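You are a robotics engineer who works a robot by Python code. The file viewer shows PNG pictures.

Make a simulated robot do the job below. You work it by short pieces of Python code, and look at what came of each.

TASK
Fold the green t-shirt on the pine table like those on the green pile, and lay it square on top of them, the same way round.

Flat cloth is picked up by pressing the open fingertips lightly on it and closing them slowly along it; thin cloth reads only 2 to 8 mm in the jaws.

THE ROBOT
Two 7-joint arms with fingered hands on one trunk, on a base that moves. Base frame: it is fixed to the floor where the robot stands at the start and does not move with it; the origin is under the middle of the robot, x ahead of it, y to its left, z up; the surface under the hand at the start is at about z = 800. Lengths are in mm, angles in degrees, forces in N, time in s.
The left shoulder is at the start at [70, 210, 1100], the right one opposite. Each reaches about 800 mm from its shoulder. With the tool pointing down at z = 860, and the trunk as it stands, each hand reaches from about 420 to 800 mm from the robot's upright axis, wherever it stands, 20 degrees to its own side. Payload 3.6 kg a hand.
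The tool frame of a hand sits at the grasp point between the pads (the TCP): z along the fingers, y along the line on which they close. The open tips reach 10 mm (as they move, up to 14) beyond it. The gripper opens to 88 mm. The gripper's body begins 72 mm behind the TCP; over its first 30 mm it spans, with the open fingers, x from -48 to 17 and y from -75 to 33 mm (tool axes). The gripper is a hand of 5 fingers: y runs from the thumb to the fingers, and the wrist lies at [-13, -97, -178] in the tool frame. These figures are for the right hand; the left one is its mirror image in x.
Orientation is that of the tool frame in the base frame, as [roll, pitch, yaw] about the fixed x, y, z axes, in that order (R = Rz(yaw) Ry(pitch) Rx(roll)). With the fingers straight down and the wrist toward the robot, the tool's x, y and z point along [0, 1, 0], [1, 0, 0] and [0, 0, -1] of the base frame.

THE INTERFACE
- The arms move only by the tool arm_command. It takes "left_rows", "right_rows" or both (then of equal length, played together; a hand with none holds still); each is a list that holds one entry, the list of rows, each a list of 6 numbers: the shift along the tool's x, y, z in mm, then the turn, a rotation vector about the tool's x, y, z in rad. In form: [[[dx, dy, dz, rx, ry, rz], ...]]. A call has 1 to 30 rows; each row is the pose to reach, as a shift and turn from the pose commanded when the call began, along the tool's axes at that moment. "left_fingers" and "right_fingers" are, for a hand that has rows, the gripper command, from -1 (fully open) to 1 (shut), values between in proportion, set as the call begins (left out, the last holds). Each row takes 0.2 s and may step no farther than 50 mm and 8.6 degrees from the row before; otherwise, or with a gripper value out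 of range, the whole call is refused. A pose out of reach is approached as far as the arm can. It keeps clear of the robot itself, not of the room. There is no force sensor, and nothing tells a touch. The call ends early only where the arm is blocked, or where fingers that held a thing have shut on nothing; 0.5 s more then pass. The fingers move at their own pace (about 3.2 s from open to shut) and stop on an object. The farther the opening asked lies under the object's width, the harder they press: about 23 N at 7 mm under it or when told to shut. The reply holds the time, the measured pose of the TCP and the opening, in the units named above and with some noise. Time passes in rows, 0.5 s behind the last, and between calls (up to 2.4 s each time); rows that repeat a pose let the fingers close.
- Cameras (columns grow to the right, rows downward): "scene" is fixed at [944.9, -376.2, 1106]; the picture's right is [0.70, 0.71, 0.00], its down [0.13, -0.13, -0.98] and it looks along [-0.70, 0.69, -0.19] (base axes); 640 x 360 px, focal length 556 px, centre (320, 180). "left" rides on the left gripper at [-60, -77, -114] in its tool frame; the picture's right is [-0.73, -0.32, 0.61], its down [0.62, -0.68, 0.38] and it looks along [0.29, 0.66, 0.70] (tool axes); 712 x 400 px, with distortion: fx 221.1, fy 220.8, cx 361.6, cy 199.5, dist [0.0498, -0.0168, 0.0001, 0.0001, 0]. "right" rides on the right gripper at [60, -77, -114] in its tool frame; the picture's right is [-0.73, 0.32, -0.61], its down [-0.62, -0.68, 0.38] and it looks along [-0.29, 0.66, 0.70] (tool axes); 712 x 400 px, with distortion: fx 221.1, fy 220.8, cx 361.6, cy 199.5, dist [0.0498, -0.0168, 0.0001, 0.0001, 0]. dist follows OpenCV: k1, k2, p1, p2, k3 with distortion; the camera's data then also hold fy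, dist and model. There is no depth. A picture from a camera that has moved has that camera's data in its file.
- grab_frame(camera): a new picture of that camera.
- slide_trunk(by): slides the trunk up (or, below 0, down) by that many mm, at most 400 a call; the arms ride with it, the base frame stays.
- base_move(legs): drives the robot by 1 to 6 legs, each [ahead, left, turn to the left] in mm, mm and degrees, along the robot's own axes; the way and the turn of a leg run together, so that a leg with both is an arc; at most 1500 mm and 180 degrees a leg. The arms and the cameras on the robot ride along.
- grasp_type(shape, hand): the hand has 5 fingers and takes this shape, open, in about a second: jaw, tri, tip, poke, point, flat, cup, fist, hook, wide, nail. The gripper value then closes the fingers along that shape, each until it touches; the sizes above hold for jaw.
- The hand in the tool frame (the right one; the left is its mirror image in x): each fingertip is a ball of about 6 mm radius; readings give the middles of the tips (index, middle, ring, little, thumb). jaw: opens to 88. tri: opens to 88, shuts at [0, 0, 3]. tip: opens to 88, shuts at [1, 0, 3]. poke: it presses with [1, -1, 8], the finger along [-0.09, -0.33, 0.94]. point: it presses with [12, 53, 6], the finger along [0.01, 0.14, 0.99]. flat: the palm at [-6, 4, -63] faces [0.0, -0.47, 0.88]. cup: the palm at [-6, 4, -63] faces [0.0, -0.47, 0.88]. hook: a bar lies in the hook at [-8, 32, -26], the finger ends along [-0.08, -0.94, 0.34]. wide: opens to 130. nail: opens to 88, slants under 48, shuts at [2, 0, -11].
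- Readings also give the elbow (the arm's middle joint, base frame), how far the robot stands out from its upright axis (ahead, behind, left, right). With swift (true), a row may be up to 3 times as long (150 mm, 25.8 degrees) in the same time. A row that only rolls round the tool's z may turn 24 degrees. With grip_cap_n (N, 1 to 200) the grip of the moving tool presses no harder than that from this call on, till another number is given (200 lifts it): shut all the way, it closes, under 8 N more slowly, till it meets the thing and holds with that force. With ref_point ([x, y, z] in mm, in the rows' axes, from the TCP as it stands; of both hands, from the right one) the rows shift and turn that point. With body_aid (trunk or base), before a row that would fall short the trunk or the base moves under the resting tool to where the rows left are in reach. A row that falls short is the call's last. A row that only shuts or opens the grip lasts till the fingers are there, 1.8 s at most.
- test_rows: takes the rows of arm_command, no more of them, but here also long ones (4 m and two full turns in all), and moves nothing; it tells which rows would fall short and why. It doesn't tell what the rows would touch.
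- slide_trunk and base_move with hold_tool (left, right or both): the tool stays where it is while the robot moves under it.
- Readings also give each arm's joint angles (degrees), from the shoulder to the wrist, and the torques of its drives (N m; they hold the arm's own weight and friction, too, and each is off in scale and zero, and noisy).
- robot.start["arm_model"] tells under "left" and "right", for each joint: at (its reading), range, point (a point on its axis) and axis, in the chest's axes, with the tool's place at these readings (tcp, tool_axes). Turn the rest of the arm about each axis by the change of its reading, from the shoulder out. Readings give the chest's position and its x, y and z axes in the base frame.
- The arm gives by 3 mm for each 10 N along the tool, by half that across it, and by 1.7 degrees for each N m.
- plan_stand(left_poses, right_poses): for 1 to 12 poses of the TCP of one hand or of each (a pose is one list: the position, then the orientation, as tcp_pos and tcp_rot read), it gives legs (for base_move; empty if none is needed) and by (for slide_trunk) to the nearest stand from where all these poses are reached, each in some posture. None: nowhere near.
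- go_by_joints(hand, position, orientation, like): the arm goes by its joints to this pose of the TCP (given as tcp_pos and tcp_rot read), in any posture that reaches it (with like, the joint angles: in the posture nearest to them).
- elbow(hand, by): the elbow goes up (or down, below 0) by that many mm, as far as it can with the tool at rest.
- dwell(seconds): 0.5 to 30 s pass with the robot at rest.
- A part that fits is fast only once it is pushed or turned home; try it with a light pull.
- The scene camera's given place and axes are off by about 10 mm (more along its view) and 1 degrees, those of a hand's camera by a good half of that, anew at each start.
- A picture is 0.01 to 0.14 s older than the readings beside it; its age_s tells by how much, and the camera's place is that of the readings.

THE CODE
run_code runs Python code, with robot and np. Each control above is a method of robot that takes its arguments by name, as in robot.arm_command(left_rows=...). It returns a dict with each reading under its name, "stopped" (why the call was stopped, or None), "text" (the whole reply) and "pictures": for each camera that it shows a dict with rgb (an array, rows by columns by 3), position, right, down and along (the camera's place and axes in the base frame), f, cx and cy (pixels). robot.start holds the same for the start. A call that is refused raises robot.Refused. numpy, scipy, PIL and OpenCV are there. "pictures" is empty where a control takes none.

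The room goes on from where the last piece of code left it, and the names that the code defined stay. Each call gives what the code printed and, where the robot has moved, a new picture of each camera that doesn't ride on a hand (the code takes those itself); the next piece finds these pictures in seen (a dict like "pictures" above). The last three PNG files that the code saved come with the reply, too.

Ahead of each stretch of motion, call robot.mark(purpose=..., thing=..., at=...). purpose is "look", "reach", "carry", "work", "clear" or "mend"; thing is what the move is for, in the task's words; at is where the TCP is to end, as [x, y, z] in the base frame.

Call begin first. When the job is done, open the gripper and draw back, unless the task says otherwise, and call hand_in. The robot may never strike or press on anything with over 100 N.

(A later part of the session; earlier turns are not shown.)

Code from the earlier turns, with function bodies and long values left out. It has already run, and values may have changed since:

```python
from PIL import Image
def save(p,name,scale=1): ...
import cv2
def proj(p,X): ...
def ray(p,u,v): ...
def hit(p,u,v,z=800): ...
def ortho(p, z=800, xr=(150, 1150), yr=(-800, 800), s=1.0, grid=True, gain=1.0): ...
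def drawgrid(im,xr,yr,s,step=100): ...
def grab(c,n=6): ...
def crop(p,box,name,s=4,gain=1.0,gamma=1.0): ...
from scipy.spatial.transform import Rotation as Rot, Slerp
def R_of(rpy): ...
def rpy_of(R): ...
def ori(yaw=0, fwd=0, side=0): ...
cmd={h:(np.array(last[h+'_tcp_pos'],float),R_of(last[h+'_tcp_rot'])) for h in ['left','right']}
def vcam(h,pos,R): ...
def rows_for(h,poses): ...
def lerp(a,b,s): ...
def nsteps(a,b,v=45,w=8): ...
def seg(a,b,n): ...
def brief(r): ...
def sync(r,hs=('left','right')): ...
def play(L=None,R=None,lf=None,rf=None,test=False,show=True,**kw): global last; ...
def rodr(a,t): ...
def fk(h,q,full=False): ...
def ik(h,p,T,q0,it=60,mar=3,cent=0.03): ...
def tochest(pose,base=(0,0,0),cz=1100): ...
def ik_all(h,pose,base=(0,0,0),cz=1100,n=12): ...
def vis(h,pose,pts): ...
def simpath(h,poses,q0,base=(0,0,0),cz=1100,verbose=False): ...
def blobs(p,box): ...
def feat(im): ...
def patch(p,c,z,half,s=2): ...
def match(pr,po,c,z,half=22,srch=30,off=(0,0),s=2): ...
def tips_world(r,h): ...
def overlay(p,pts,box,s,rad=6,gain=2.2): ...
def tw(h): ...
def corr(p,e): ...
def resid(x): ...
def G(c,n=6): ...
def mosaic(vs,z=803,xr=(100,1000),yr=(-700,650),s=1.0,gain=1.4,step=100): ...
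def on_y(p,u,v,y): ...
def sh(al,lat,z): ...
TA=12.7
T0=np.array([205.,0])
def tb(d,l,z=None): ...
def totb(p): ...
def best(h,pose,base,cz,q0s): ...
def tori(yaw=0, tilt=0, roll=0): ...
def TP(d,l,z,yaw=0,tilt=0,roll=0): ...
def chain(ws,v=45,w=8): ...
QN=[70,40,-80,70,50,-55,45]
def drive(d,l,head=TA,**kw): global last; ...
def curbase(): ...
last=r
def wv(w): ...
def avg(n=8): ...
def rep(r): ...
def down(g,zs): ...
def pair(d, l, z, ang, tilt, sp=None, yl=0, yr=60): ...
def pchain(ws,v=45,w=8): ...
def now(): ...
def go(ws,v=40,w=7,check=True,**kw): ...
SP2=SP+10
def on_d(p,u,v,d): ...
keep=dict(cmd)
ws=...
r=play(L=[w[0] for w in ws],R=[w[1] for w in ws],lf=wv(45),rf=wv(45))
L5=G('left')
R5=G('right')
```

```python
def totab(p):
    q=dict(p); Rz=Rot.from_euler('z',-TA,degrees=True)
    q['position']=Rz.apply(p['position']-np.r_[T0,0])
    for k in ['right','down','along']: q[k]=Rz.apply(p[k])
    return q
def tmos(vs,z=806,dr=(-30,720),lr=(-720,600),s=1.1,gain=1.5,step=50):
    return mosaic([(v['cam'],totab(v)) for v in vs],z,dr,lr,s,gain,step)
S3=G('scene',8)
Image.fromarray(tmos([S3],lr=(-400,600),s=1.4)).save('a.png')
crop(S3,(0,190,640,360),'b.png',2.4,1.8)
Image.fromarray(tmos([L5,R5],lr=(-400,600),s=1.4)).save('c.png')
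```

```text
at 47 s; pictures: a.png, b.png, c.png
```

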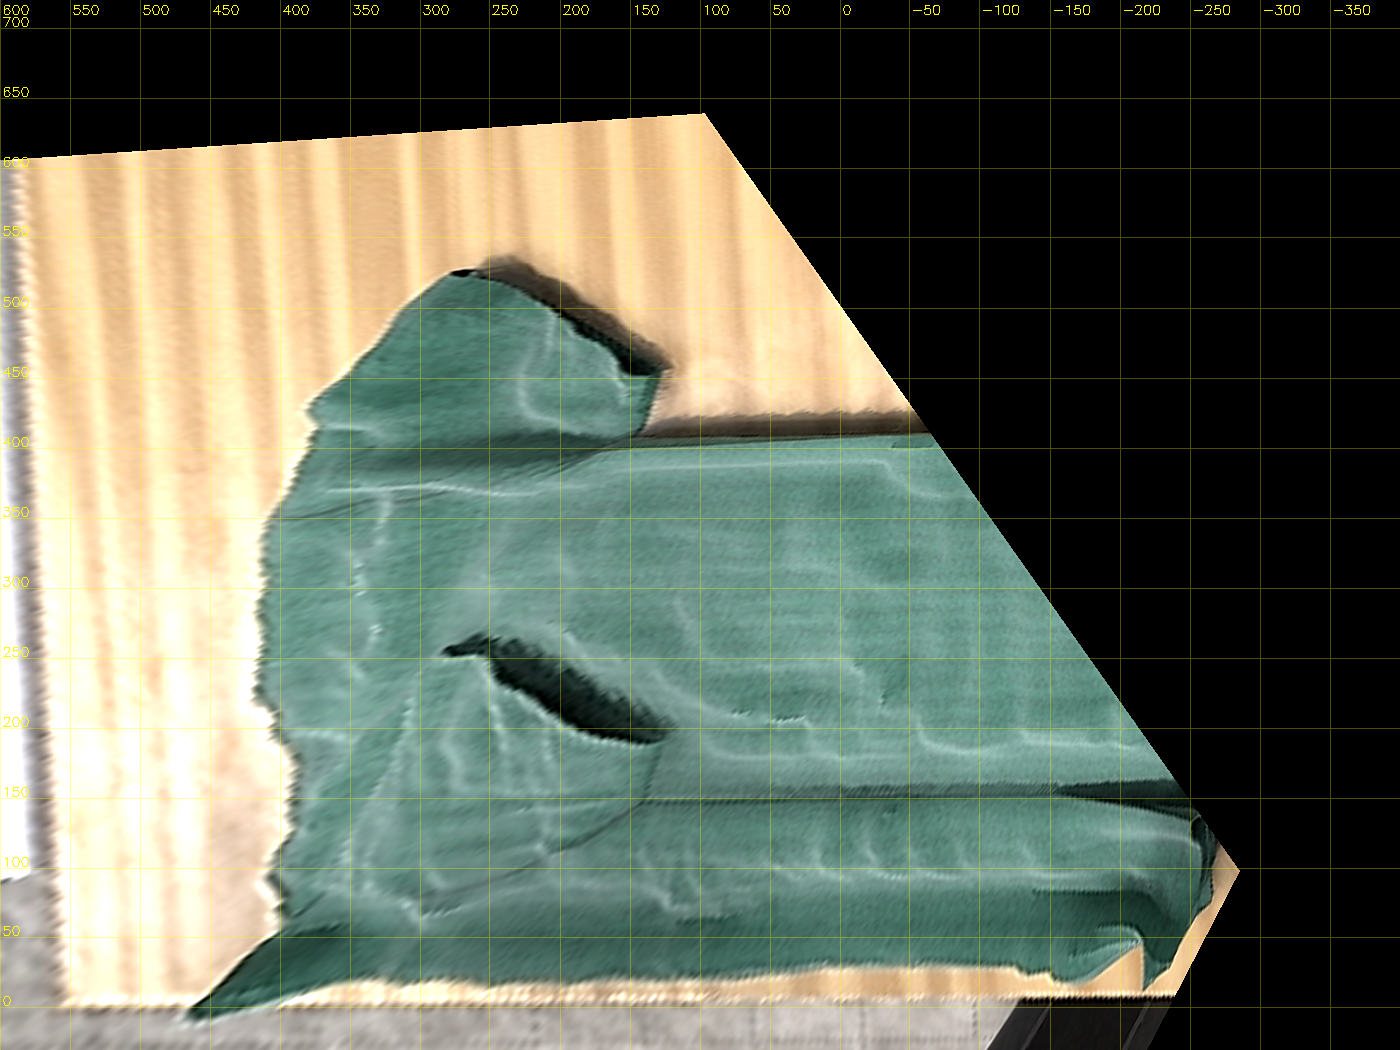

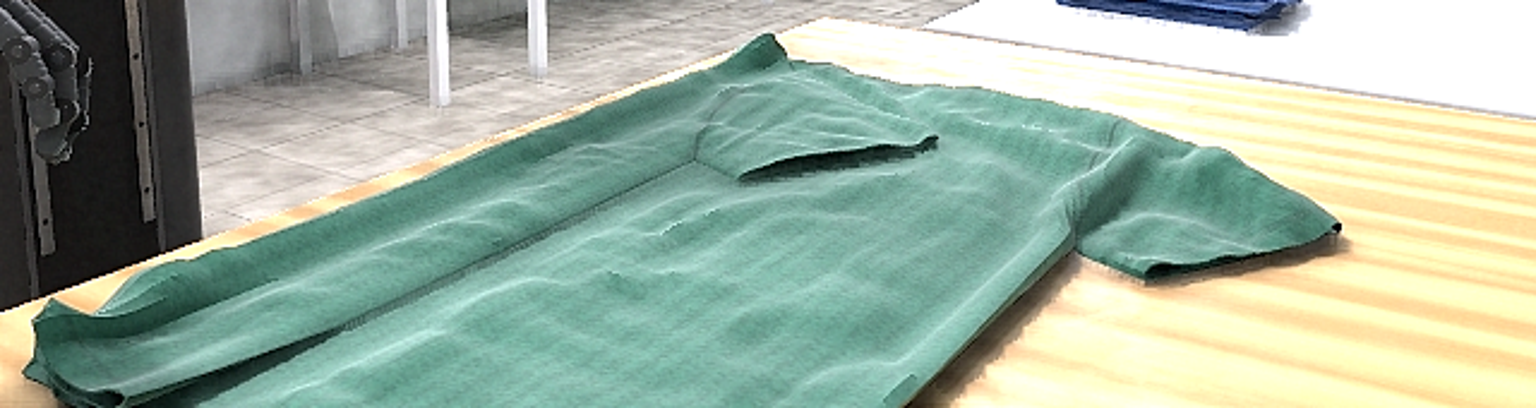

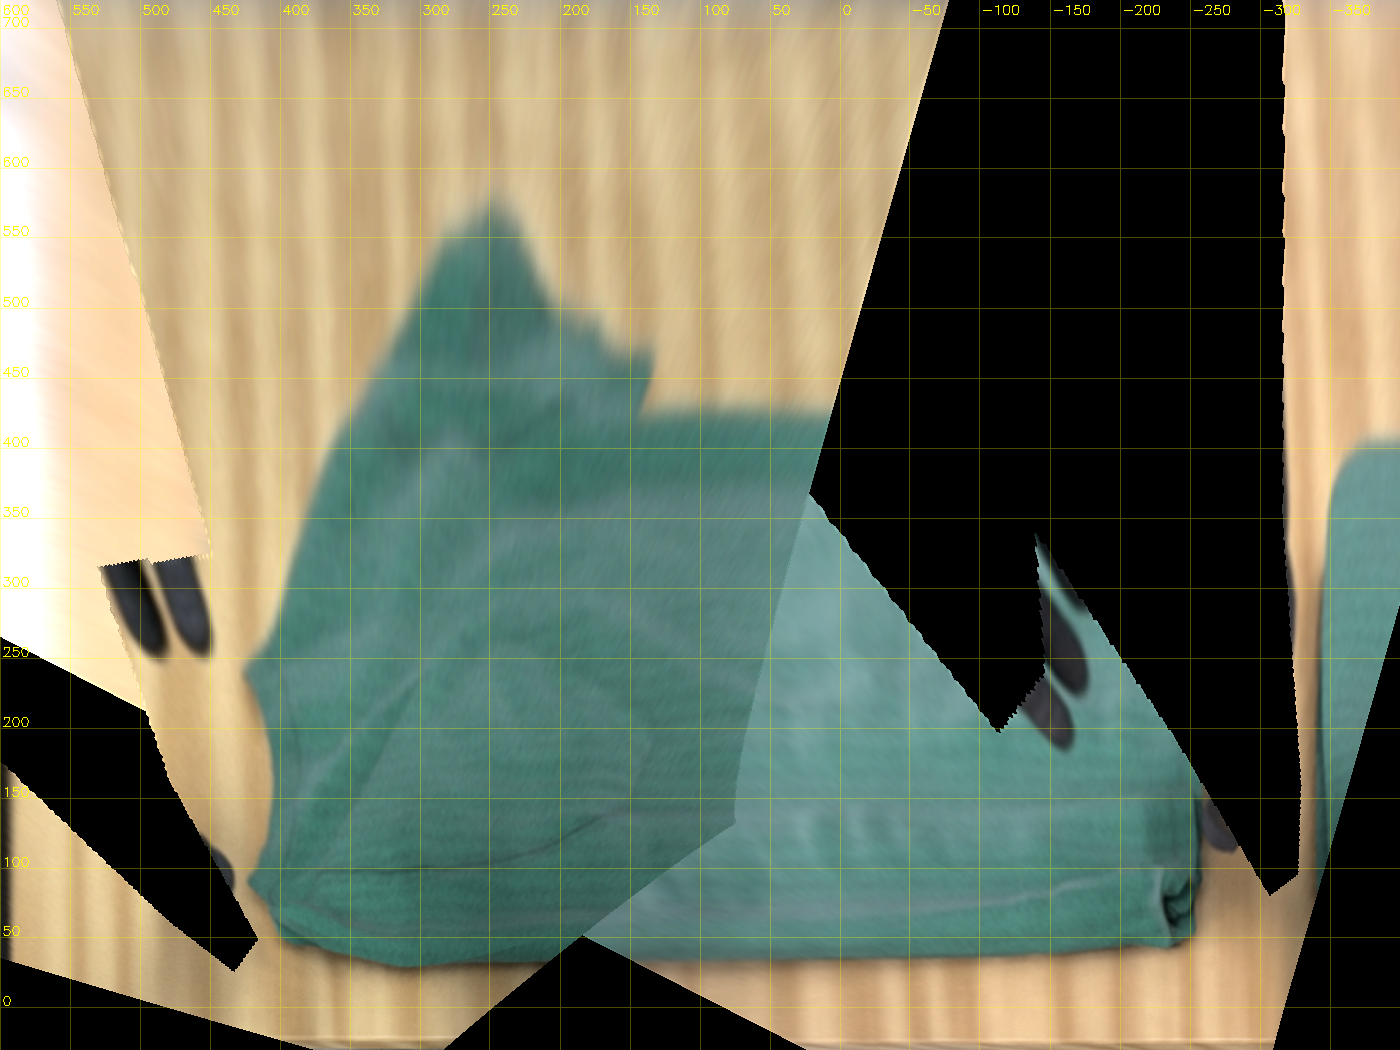

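```python
def foldarc(d0,l0,d1,l1,n,yaw0=0,yaw1=0,t0=0,t1=28,z0=811,z1=826,k=0.85):
    c=(d0+d1)/2; r_=(d0-d1)/2; out=[]
    for i in range(1,n+1):
        s=i/n; a=np.pi*s
        out.append(TP(c+r_*np.cos(a),l0+(l1-l0)*s,z0+(z1-z0)*s+k*r_*np.sin(a),yaw0+(yaw1-yaw0)*s,t0+(t1-t0)*s))
    return out
for dd,l0 in [(-200,10),(-215,10),(-200,-30),(-215,40)]:
    base=(*tb(dd,l0),TA)
    for h,(d0,l_,d1) in (('left',(500,272,114)),('right',(400,-233,214))):
        q0=best(h,TP(d0,l_,808),base,1200,[QN])
        w,Q=simpath(h,foldarc(d0,l_,d1,l_,16),q0[1],base,1200); print(dd,l0,h,round(q0[0],1),round(w,1),q0[1].round(),Q[-1].round())
robot.mark(purpose='reach',thing='green t-shirt, far sleeve and hem corner',at=[float(v) for v in tb(400,-233,810).round()])
drive(-205,10)
r=go([(TP(400,275,950,0,5),TP(330,-245,950,0,0))],v=45,w=8,lf=wv(68),rf=wv(68))
if r:
    L6=G('left'); R6=G('right')
    Image.fromarray(tmos([L6,R6,R5,L5],lr=(-400,600),s=1.4)).save('c.png')
    crop(L6,(0,0,712,400),'a.png',2,1.5); crop(R6,(0,0,712,400),'b.png',2,1.5)
```

```text
-200 10 left 0.0 45.0 [ 64.  26. -78.  41.  60. -38.  24.] [-38.  68. -29. 135. -54. -54. 103.]
-200 10 right 0.0 0.0 [ 58.  45. -81.  83.  38. -47.  55.] [ 20.  68. -75. 127. -35. -60. 103.]
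-215 10 left 0.0 33.2 [ 65.  19. -76.  28.  66. -36.  13.] [-25.  72. -41. 134. -51. -57. 106.]
-215 10 right 0.0 0.0 [ 59.  43. -81.  78.  40. -46.  52.] [ 22.  67. -74. 125. -33. -58. 102.]
-200 -30 left 0.0 27.7 [ 64.  28. -76.  36.  67. -36.  14.] [ -9.  84. -64. 133. -57. -62. 122.]
-200 -30 right 0.0 0.0 [ 59.  41. -82.  83.  35. -51.  60.] [ 22.  61. -76. 127. -34. -66.  98.]
-215 40 left 0.0 40.6 [ 65.  18. -77.  31.  61. -37.  20.] [-33.  58. -30. 135. -49. -52.  91.]
-215 40 right 0.0 0.0 [ 59.  46. -81.  77.  44. -44.  48.] [ 20.  72. -72. 124. -35. -54. 106.]
t 49.0 stopped None
  left [309.5, 384.3, 899.9] [159.9, 0.1, 102.9] w 45.4 q [22.7, 96.4, -69.1, 135.9, -20.6, -42.4, 108.0] elbow [-38.0, 487.0, 1214.0]
  right [454.2, -242.7, 898.9] [169.6, 17.0, 161.3] w 44.8 q [42.1, 94.2, -76.2, 125.2, 97.3, -12.5, -52.6] elbow [194.0, -523.0, 1204.0]
  base [-2.6, -36.7, 12.9] chest [4.7, -35.2, 1203.3]
  base in table frame [-210.6    9.8]
t 51.4 stopped None
  left [534.2, 355.9, 951.0] [174.9, -0.1, 102.7] w 67.9 q [55.3, 52.5, -57.8, 98.8, 42.2, -64.1, 44.3] elbow [147.0, 448.0, 1099.0]
  right [580.1, -166.2, 950.7] [179.9, -0.1, 102.7] w 66.1 q [55.3, 61.0, -61.6, 113.7, 45.6, -69.5, 52.5] elbow [319.0, -441.0, 1118.0]
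  base [-2.5, -36.7, 12.9] chest [5.3, -34.7, 1203.4]
at 51 s; pictures: scene, c.png, a.png, b.png
```

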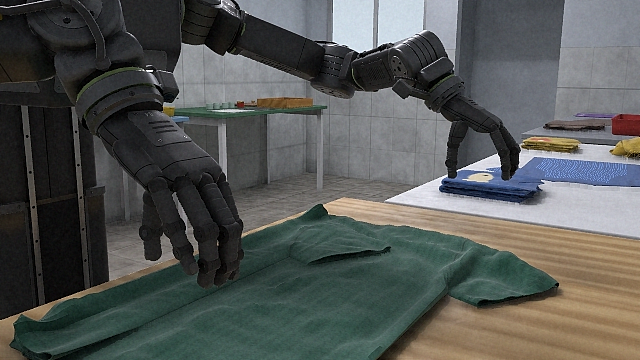

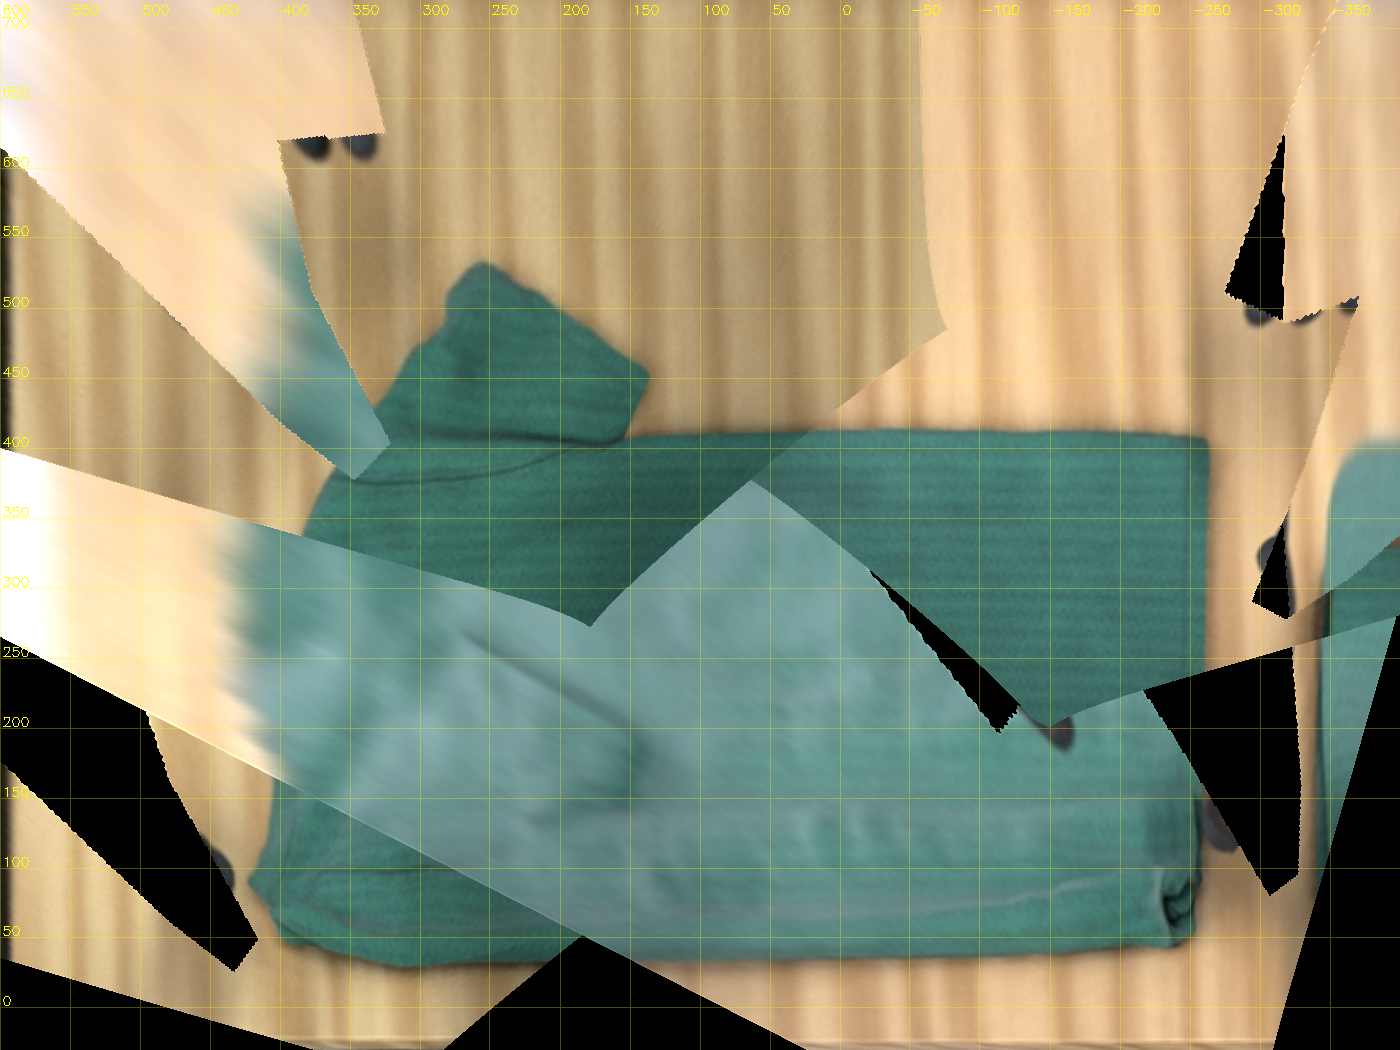

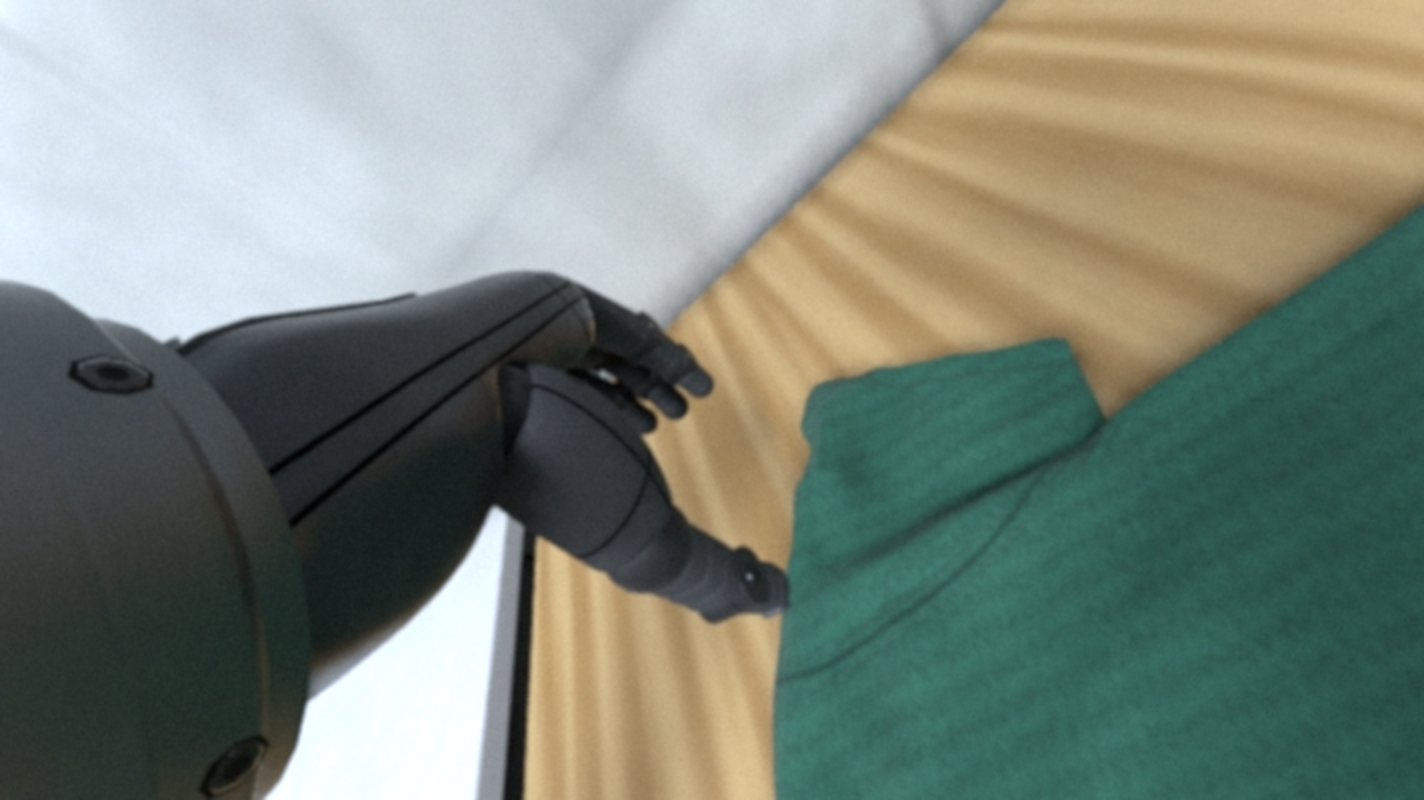

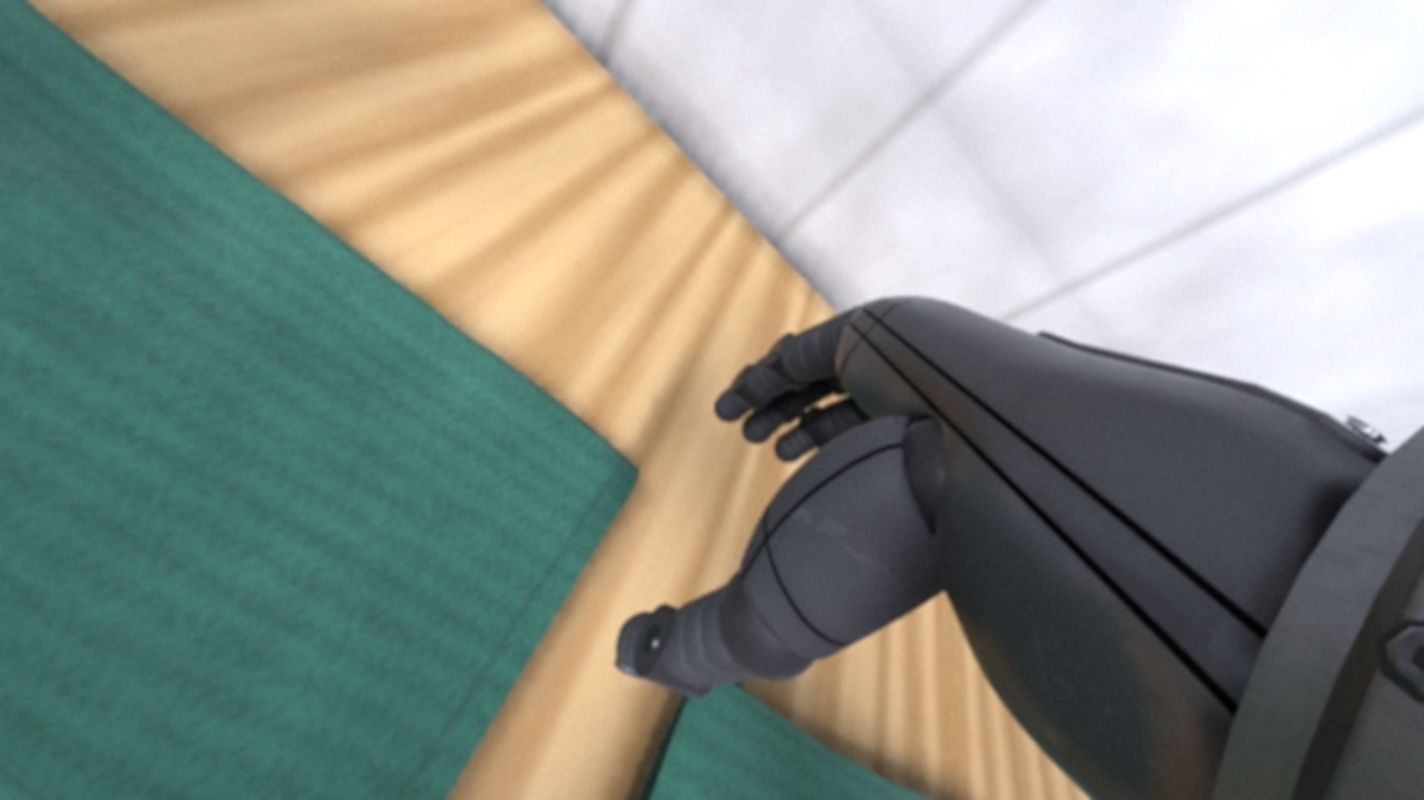

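```python
gl=TP(513,261,808); gr=TP(405,-242,808)
n=6
t=play(L=seg(cmd['left'],gl,n),R=seg(cmd['right'],gr,n),test=True)
save_cmd=dict(cmd)
for y1,t1 in [(0,28),(-25,28),(0,12),(-30,15),(-45,25)]:
    La=seg(cmd['left'],gl,4)+foldarc(492,261,118,261,16,0,y1,0,t1); Ra=seg(cmd['right'],gr,4)+foldarc(383,-242,228,-242,16,0,0,0,35)
    print(y1,t1); t=robot.test_rows(left_rows=[rows_for('left',La)],right_rows=[rows_for('right',Ra)]); print(t['text'].split('left fingertips')[0])
```

```text
every row is in reach
left fingertips at the last pose, as now bent (base frame): [[688.0, 371.0, 805.0], [684.0, 384.0, 805.0], [682.0, 399.0, 809.0], [680.0, 411.0, 821.0], [607.0, 358.0, 807.0]]
right fingertips at the last pose, as now bent (base frame): [[690.0, -133.0, 806.0], [693.0, -147.0, 806.0], [696.0, -160.0, 809.0], [698.0, -172.0, 821.0], [612.0, -156.0, 807.0]]
0 28
left hand would fall short: row 15, 16, 17, 18, 19, 20 (row 15: joint 4 at its end (1 is at the shoulder); short by 27.0 mm and 1.0 degrees; another posture of the arm reaches the last pose; with body_aid the robot looks for a place from which the rows are in reach)

-25 28
left hand would fall short: row 15, 16, 17, 18 (row 15: joint 4 at its end (1 is at the shoulder); short by 7.0 mm and 0.0 degrees; another posture of the arm reaches the last pose; with body_aid the robot looks for a place from which the rows are in reach)

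0 12
left hand would fall short: row 15, 16, 17, 18, 19, 20 (row 15: joint 4 at its end (1 is at the shoulder); short by 5.0 mm and 0.0 degrees; another posture of the arm reaches the last pose; with body_aid the robot looks for a place from which the rows are in reach)

-30 15
left hand would fall short: row 16, 17, 18 (row 16: joint 4 at its end (1 is at the shoulder); short by 9.0 mm and 1.0 degrees; another posture of the arm reaches the last pose; with body_aid the robot looks for a place from which the rows are in reach)

-45 25
every row is in reach
at 51 s; pictures: scene
```

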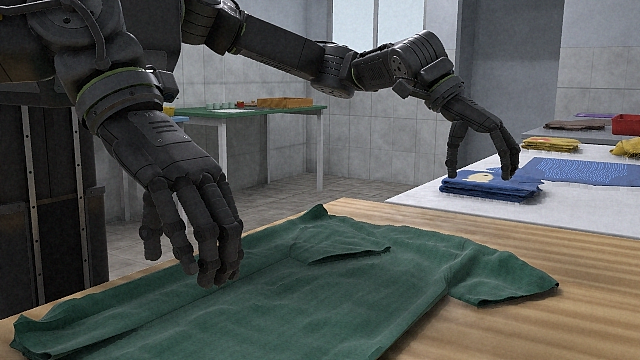

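```python
r=go([(TP(505,262,860),TP(398,-242,860)),(TP(513,261,830),TP(404,-242,830))],v=40,lf=wv(46),rf=wv(46)); rep(r)
L7=G('left'); R7=G('right')
def local(p,h,half=90,s=4,z=806,gain=1.6):
    c=totb(cmd[h][0]); dr=(int(c[0]-half),int(c[0]+half)); lr=(int(c[1]-half),int(c[1]+half))
    im=drawgrid(ortho(totab(p),z,dr,lr,s,False,gain),dr,lr,s,20)
    for X in cmd[h][0]+cmd[h][1].apply(np.array(last[h+'_fingertips'])):
        t=totb(X); cv2.circle(im,(int((lr[1]-t[1])*s),int((dr[1]-t[0])*s)),6*s,(255,0,0),1)
    return im
Image.fromarray(np.hstack([local(L7,'left'),local(R7,'right')])).save('a.png')
crop(L7,(200,60,560,400),'b.png',3,1.6); crop(R7,(140,60,500,400),'c.png',3,1.6)
```

```text
t 53.6 stopped None
  left [647.5, 366.9, 830.7] [179.7, 0.1, 102.6] w 45.0 q [61.2, 21.9, -60.2, 39.2, 48.7, -44.0, 18.0] elbow [261.0, 333.0, 1074.0]
  right [651.6, -147.2, 830.8] [179.9, -0.1, 102.8] w 45.2 q [51.3, 45.6, -67.1, 84.6, 38.3, -52.7, 46.3] elbow [346.0, -378.0, 1066.0]
  base [-2.5, -36.7, 12.9] chest [6.2, -34.8, 1202.9]
left err [-0.6 -0.5  0.7] pos [647.5, 366.9, 830.7] w 45.0 tq [16.01, 1.78, 3.37, 2.37, -0.08, 0.45, 0.04]
    tips [[-5.7, 29.3, 2.5], [8.9, 28.6, 2.9], [23.8, 29.4, -0.4], [36.8, 31.3, -10.2], [0.4, -28.8, 2.3]]
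right err [-0.7  0.1  0.8] pos [651.6, -147.2, 830.8] w 45.2 tq [11.78, 3.95, 5.1, 2.21, -0.3, 0.22, -0.03]
    tips [[4.6, 28.7, 3.1], [-8.8, 29.3, 3.2], [-23.1, 30.5, -0.1], [-34.8, 29.5, -9.0], [0.0, -30.5, 1.8]]
at 54 s; pictures: scene, a.png, b.png, c.png
```

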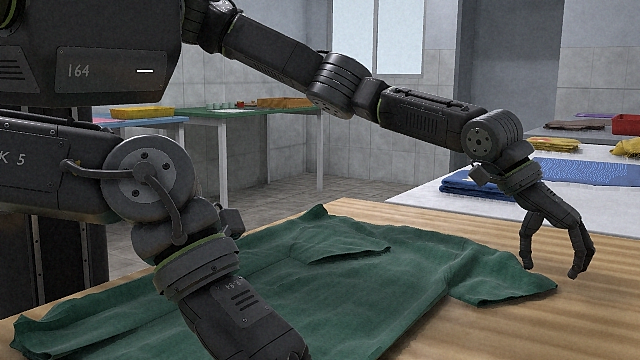

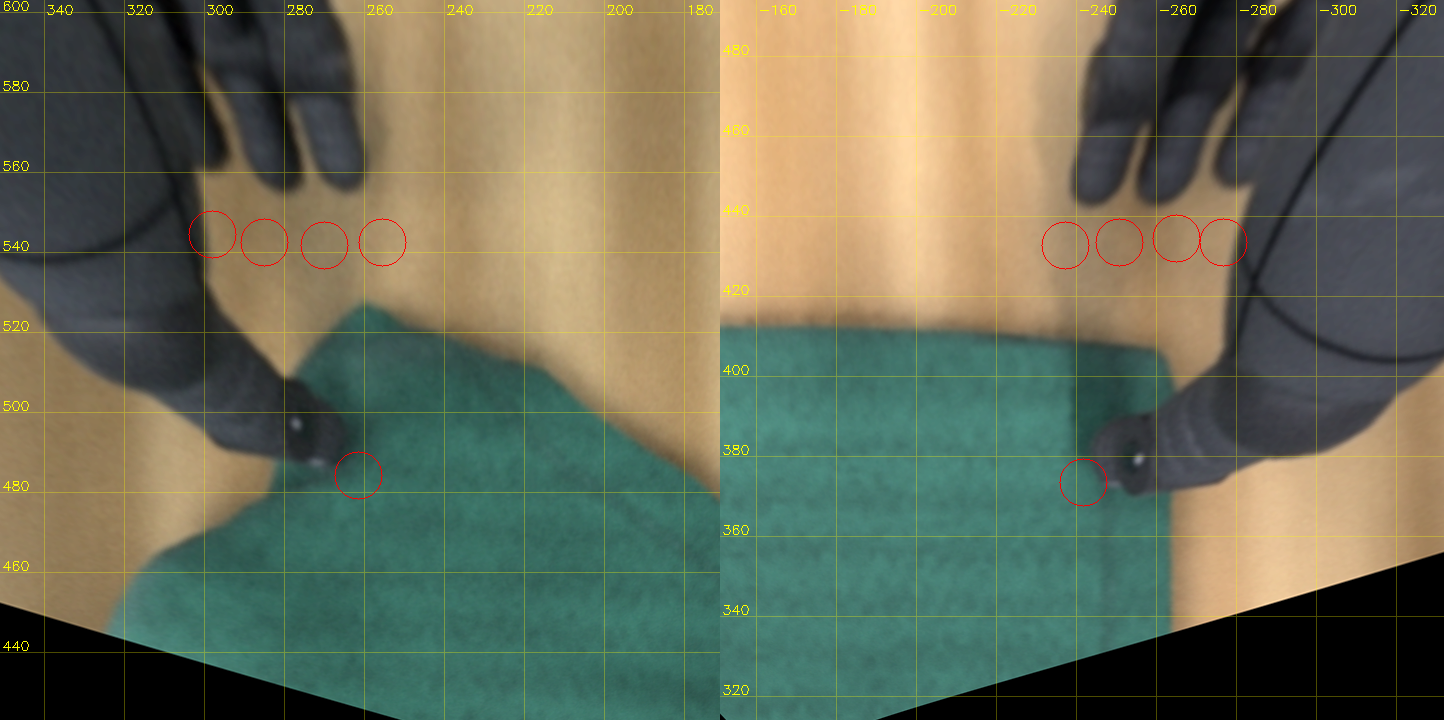

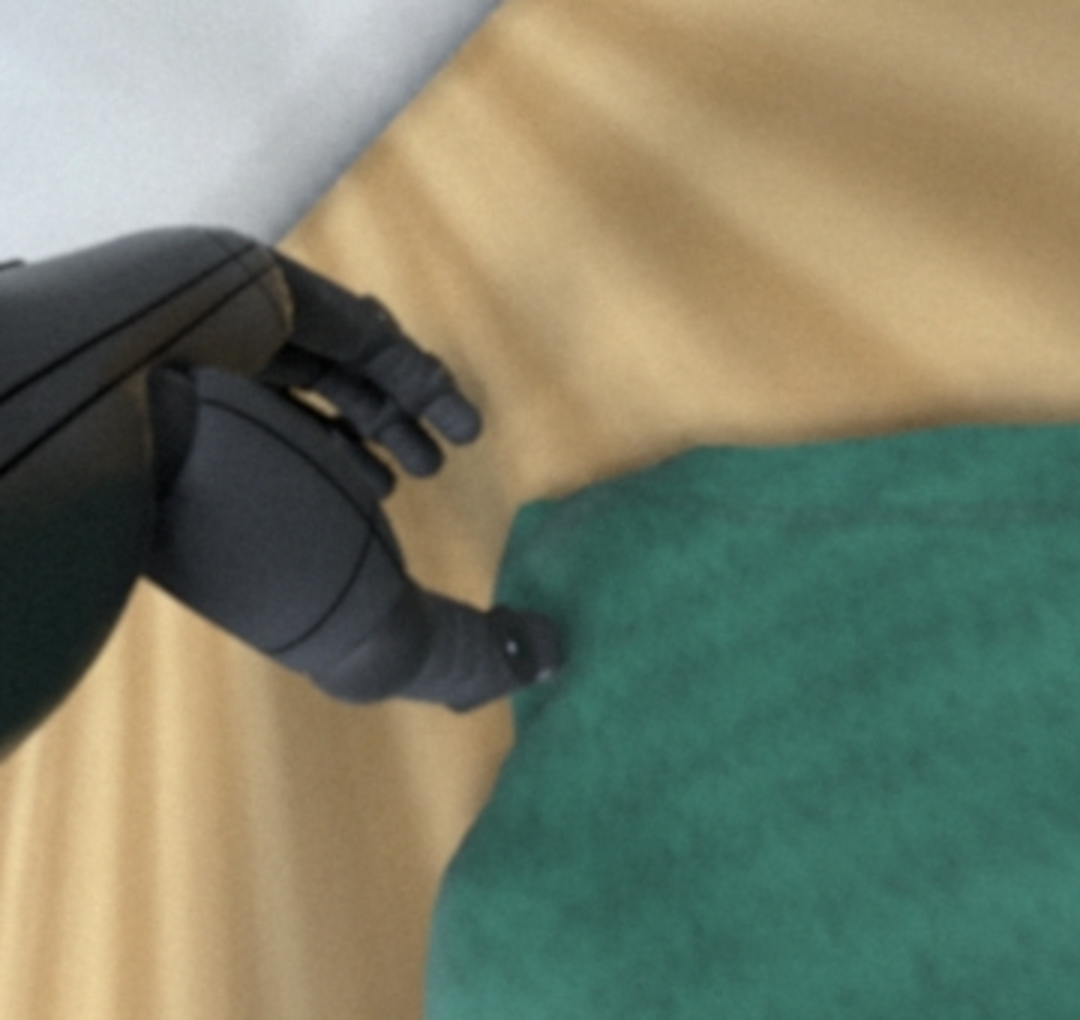

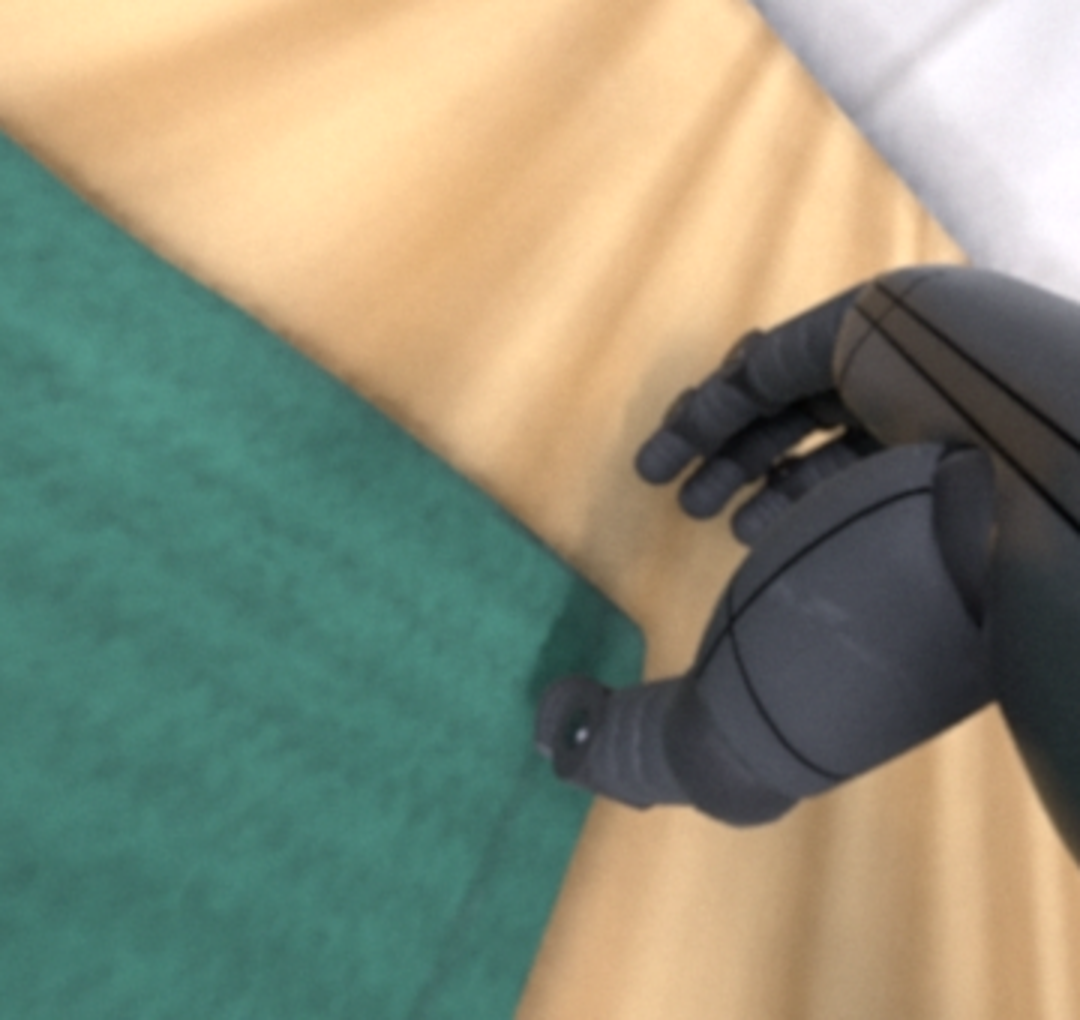

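```python
dl,ll,dr_,lr_=516,257,405,-242
r=play(L=[TP(dl,ll,z) for z in (819,812,808)],R=[TP(dr_,lr_,z) for z in (819,812,808)],show=False); rep(r)
sh_=[0,1,3,5,7,9,11,13,15,17,19,20,20,20]
r=play(L=[TP(dl-s,ll,808) for s in sh_],R=[TP(dr_-s,lr_,808) for s in sh_],lf=1.0,rf=1.0,show=False); rep(r); print(r['time'])
L7=G('left'); R7=G('right')
crop(L7,(200,60,560,400),'b.png',3,1.6); crop(R7,(140,60,500,400),'c.png',3,1.6)
```

```text
left err [-0.6 -0.6  2.7] pos [651.3, 363.6, 810.7] w 45.0 tq [14.41, 0.58, 2.23, 1.28, 0.06, 0.28, -0.06]
    tips [[-5.7, 29.3, 2.5], [8.9, 28.6, 2.9], [23.8, 29.4, -0.4], [36.8, 31.3, -10.2], [0.4, -28.8, 2.3]]
right err [-0.7  0.   2.7] pos [652.6, -147.0, 810.7] w 45.2 tq [9.7, 2.88, 3.18, 1.47, -0.04, -0.12, -0.09]
    tips [[4.6, 28.7, 3.1], [-8.8, 29.3, 3.2], [-23.1, 30.5, -0.1], [-34.8, 29.5, -9.0], [0.1, -29.0, 1.5]]
left err [-0.2 -1.   3.5] pos [632.2, 358.8, 811.5] w 0.0 tq [12.46, 1.96, 2.56, 1.57, 0.13, -0.11, -0.05]
    tips [[-6.0, 0.5, 2.8], [9.2, 1.2, 3.7], [22.7, -1.9, -0.2], [36.0, 0.0, -9.6], [0.2, -9.7, 3.4]]
right err [0.1 0.1 2.7] pos [633.9, -151.3, 810.7] w 0.0 tq [8.76, 4.18, 3.24, 1.86, -0.03, -0.23, -0.09]
    tips [[5.2, -0.7, 3.3], [-8.9, -1.0, 3.1], [-23.0, -1.4, 0.9], [-35.8, 0.5, -10.7], [0.4, -8.8, 2.0]]
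60.0
at 60 s; pictures: scene, b.png, c.png
```

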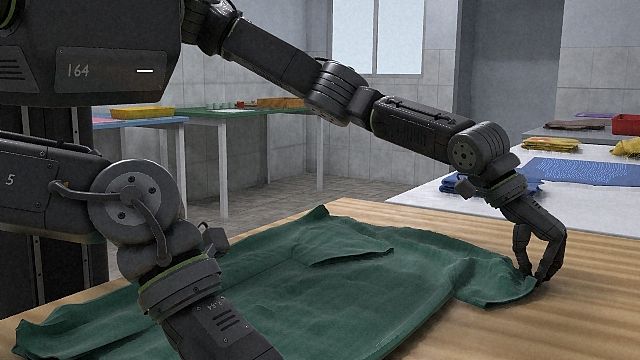

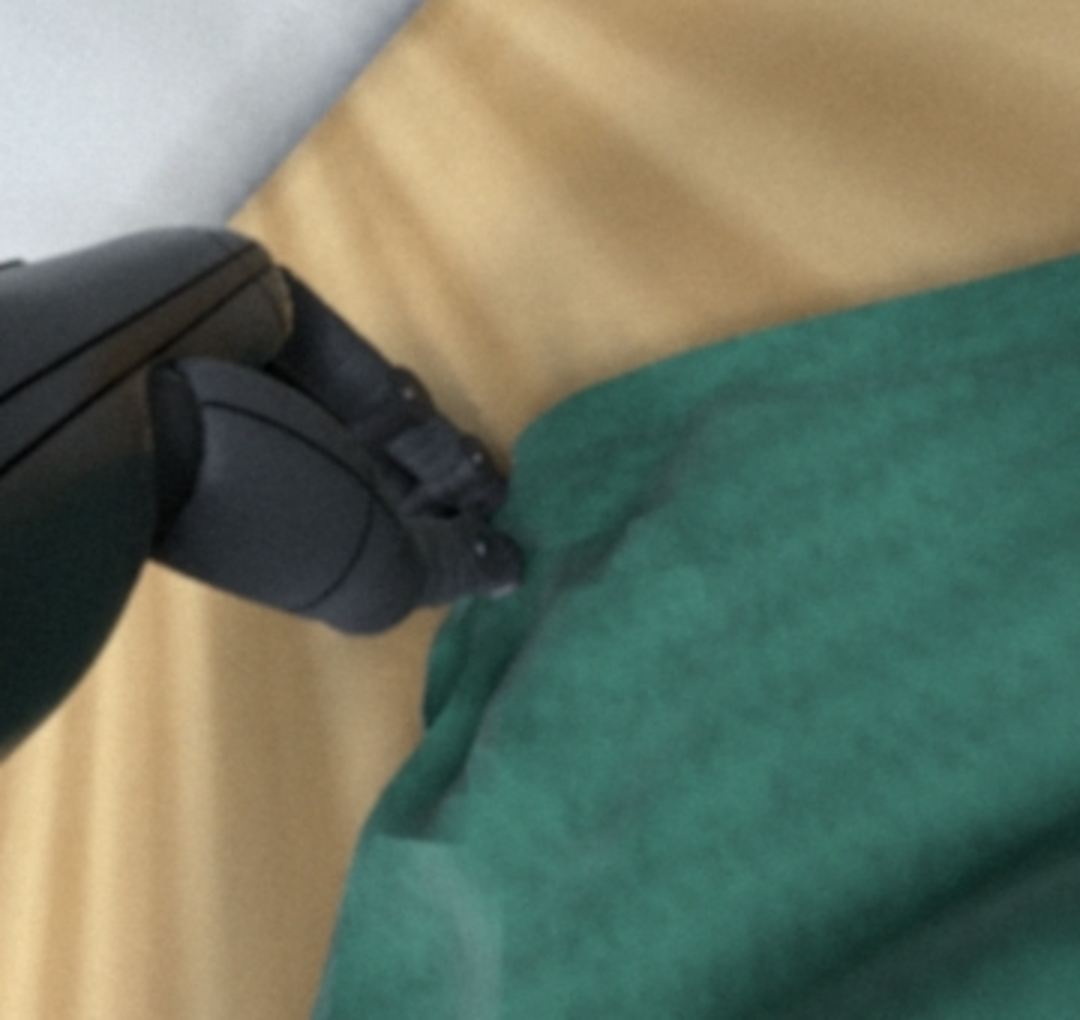

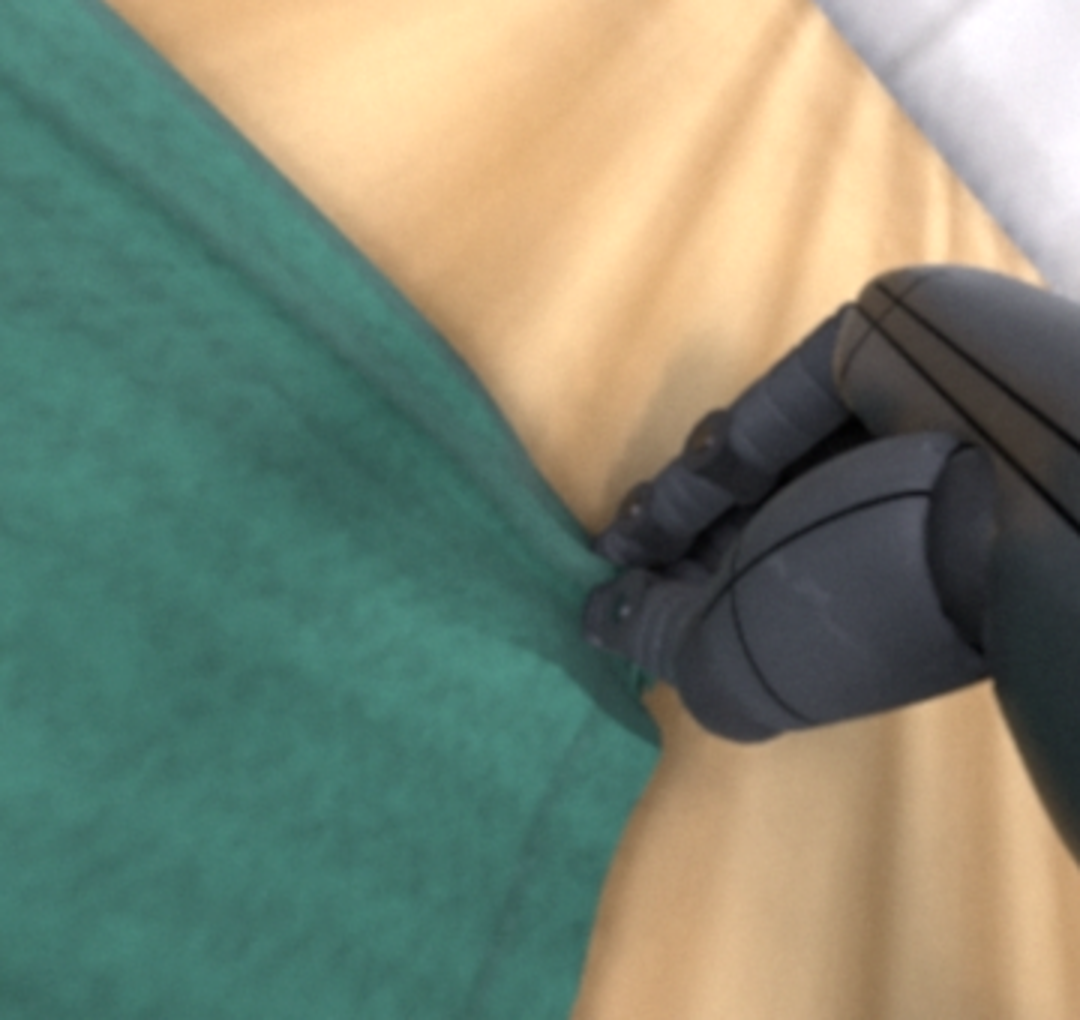

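```python
robot.mark(purpose='work',thing='green t-shirt: fold the far side and sleeve in',at=[float(v) for v in tb(215,-242,826).round()])
Lw=[TP(496,257,816),TP(494,257,832,0,1),TP(488,257,856,0,3),TP(478,257,885,0,5)]
Rw=[TP(386,-242,814),TP(386,-242,823,0,1),TP(384,-242,836,0,3),TP(378,-242,852,0,5)]
r=play(L=Lw,R=Rw,show=False); rep(r)
L7=G('left'); R7=G('right')
crop(L7,(200,60,560,400),'b.png',3,1.6); crop(R7,(140,60,500,400),'c.png',3,1.6)
```

```text
left err [-1.2 -0.7  0.9] pos [613.6, 355.1, 885.9] w 0.0 tq [15.19, 2.91, 5.5, 2.13, -0.09, 0.41, 0.02]
    tips [[-6.0, 0.5, 2.8], [9.2, 1.2, 3.7], [22.7, -1.9, -0.2], [36.0, 0.0, -9.6], [0.2, -9.7, 3.4]]
right err [-0.5  0.1  0.2] pos [626.5, -152.9, 852.2] w 0.0 tq [10.93, 4.11, 5.21, 2.05, -0.33, 0.2, -0.04]
    tips [[5.2, -0.7, 3.3], [-8.9, -1.0, 3.1], [-23.0, -1.4, 0.9], [-35.8, 0.5, -10.7], [0.4, -8.8, 2.0]]
at 62 s; pictures: scene, b.png, c.png
```

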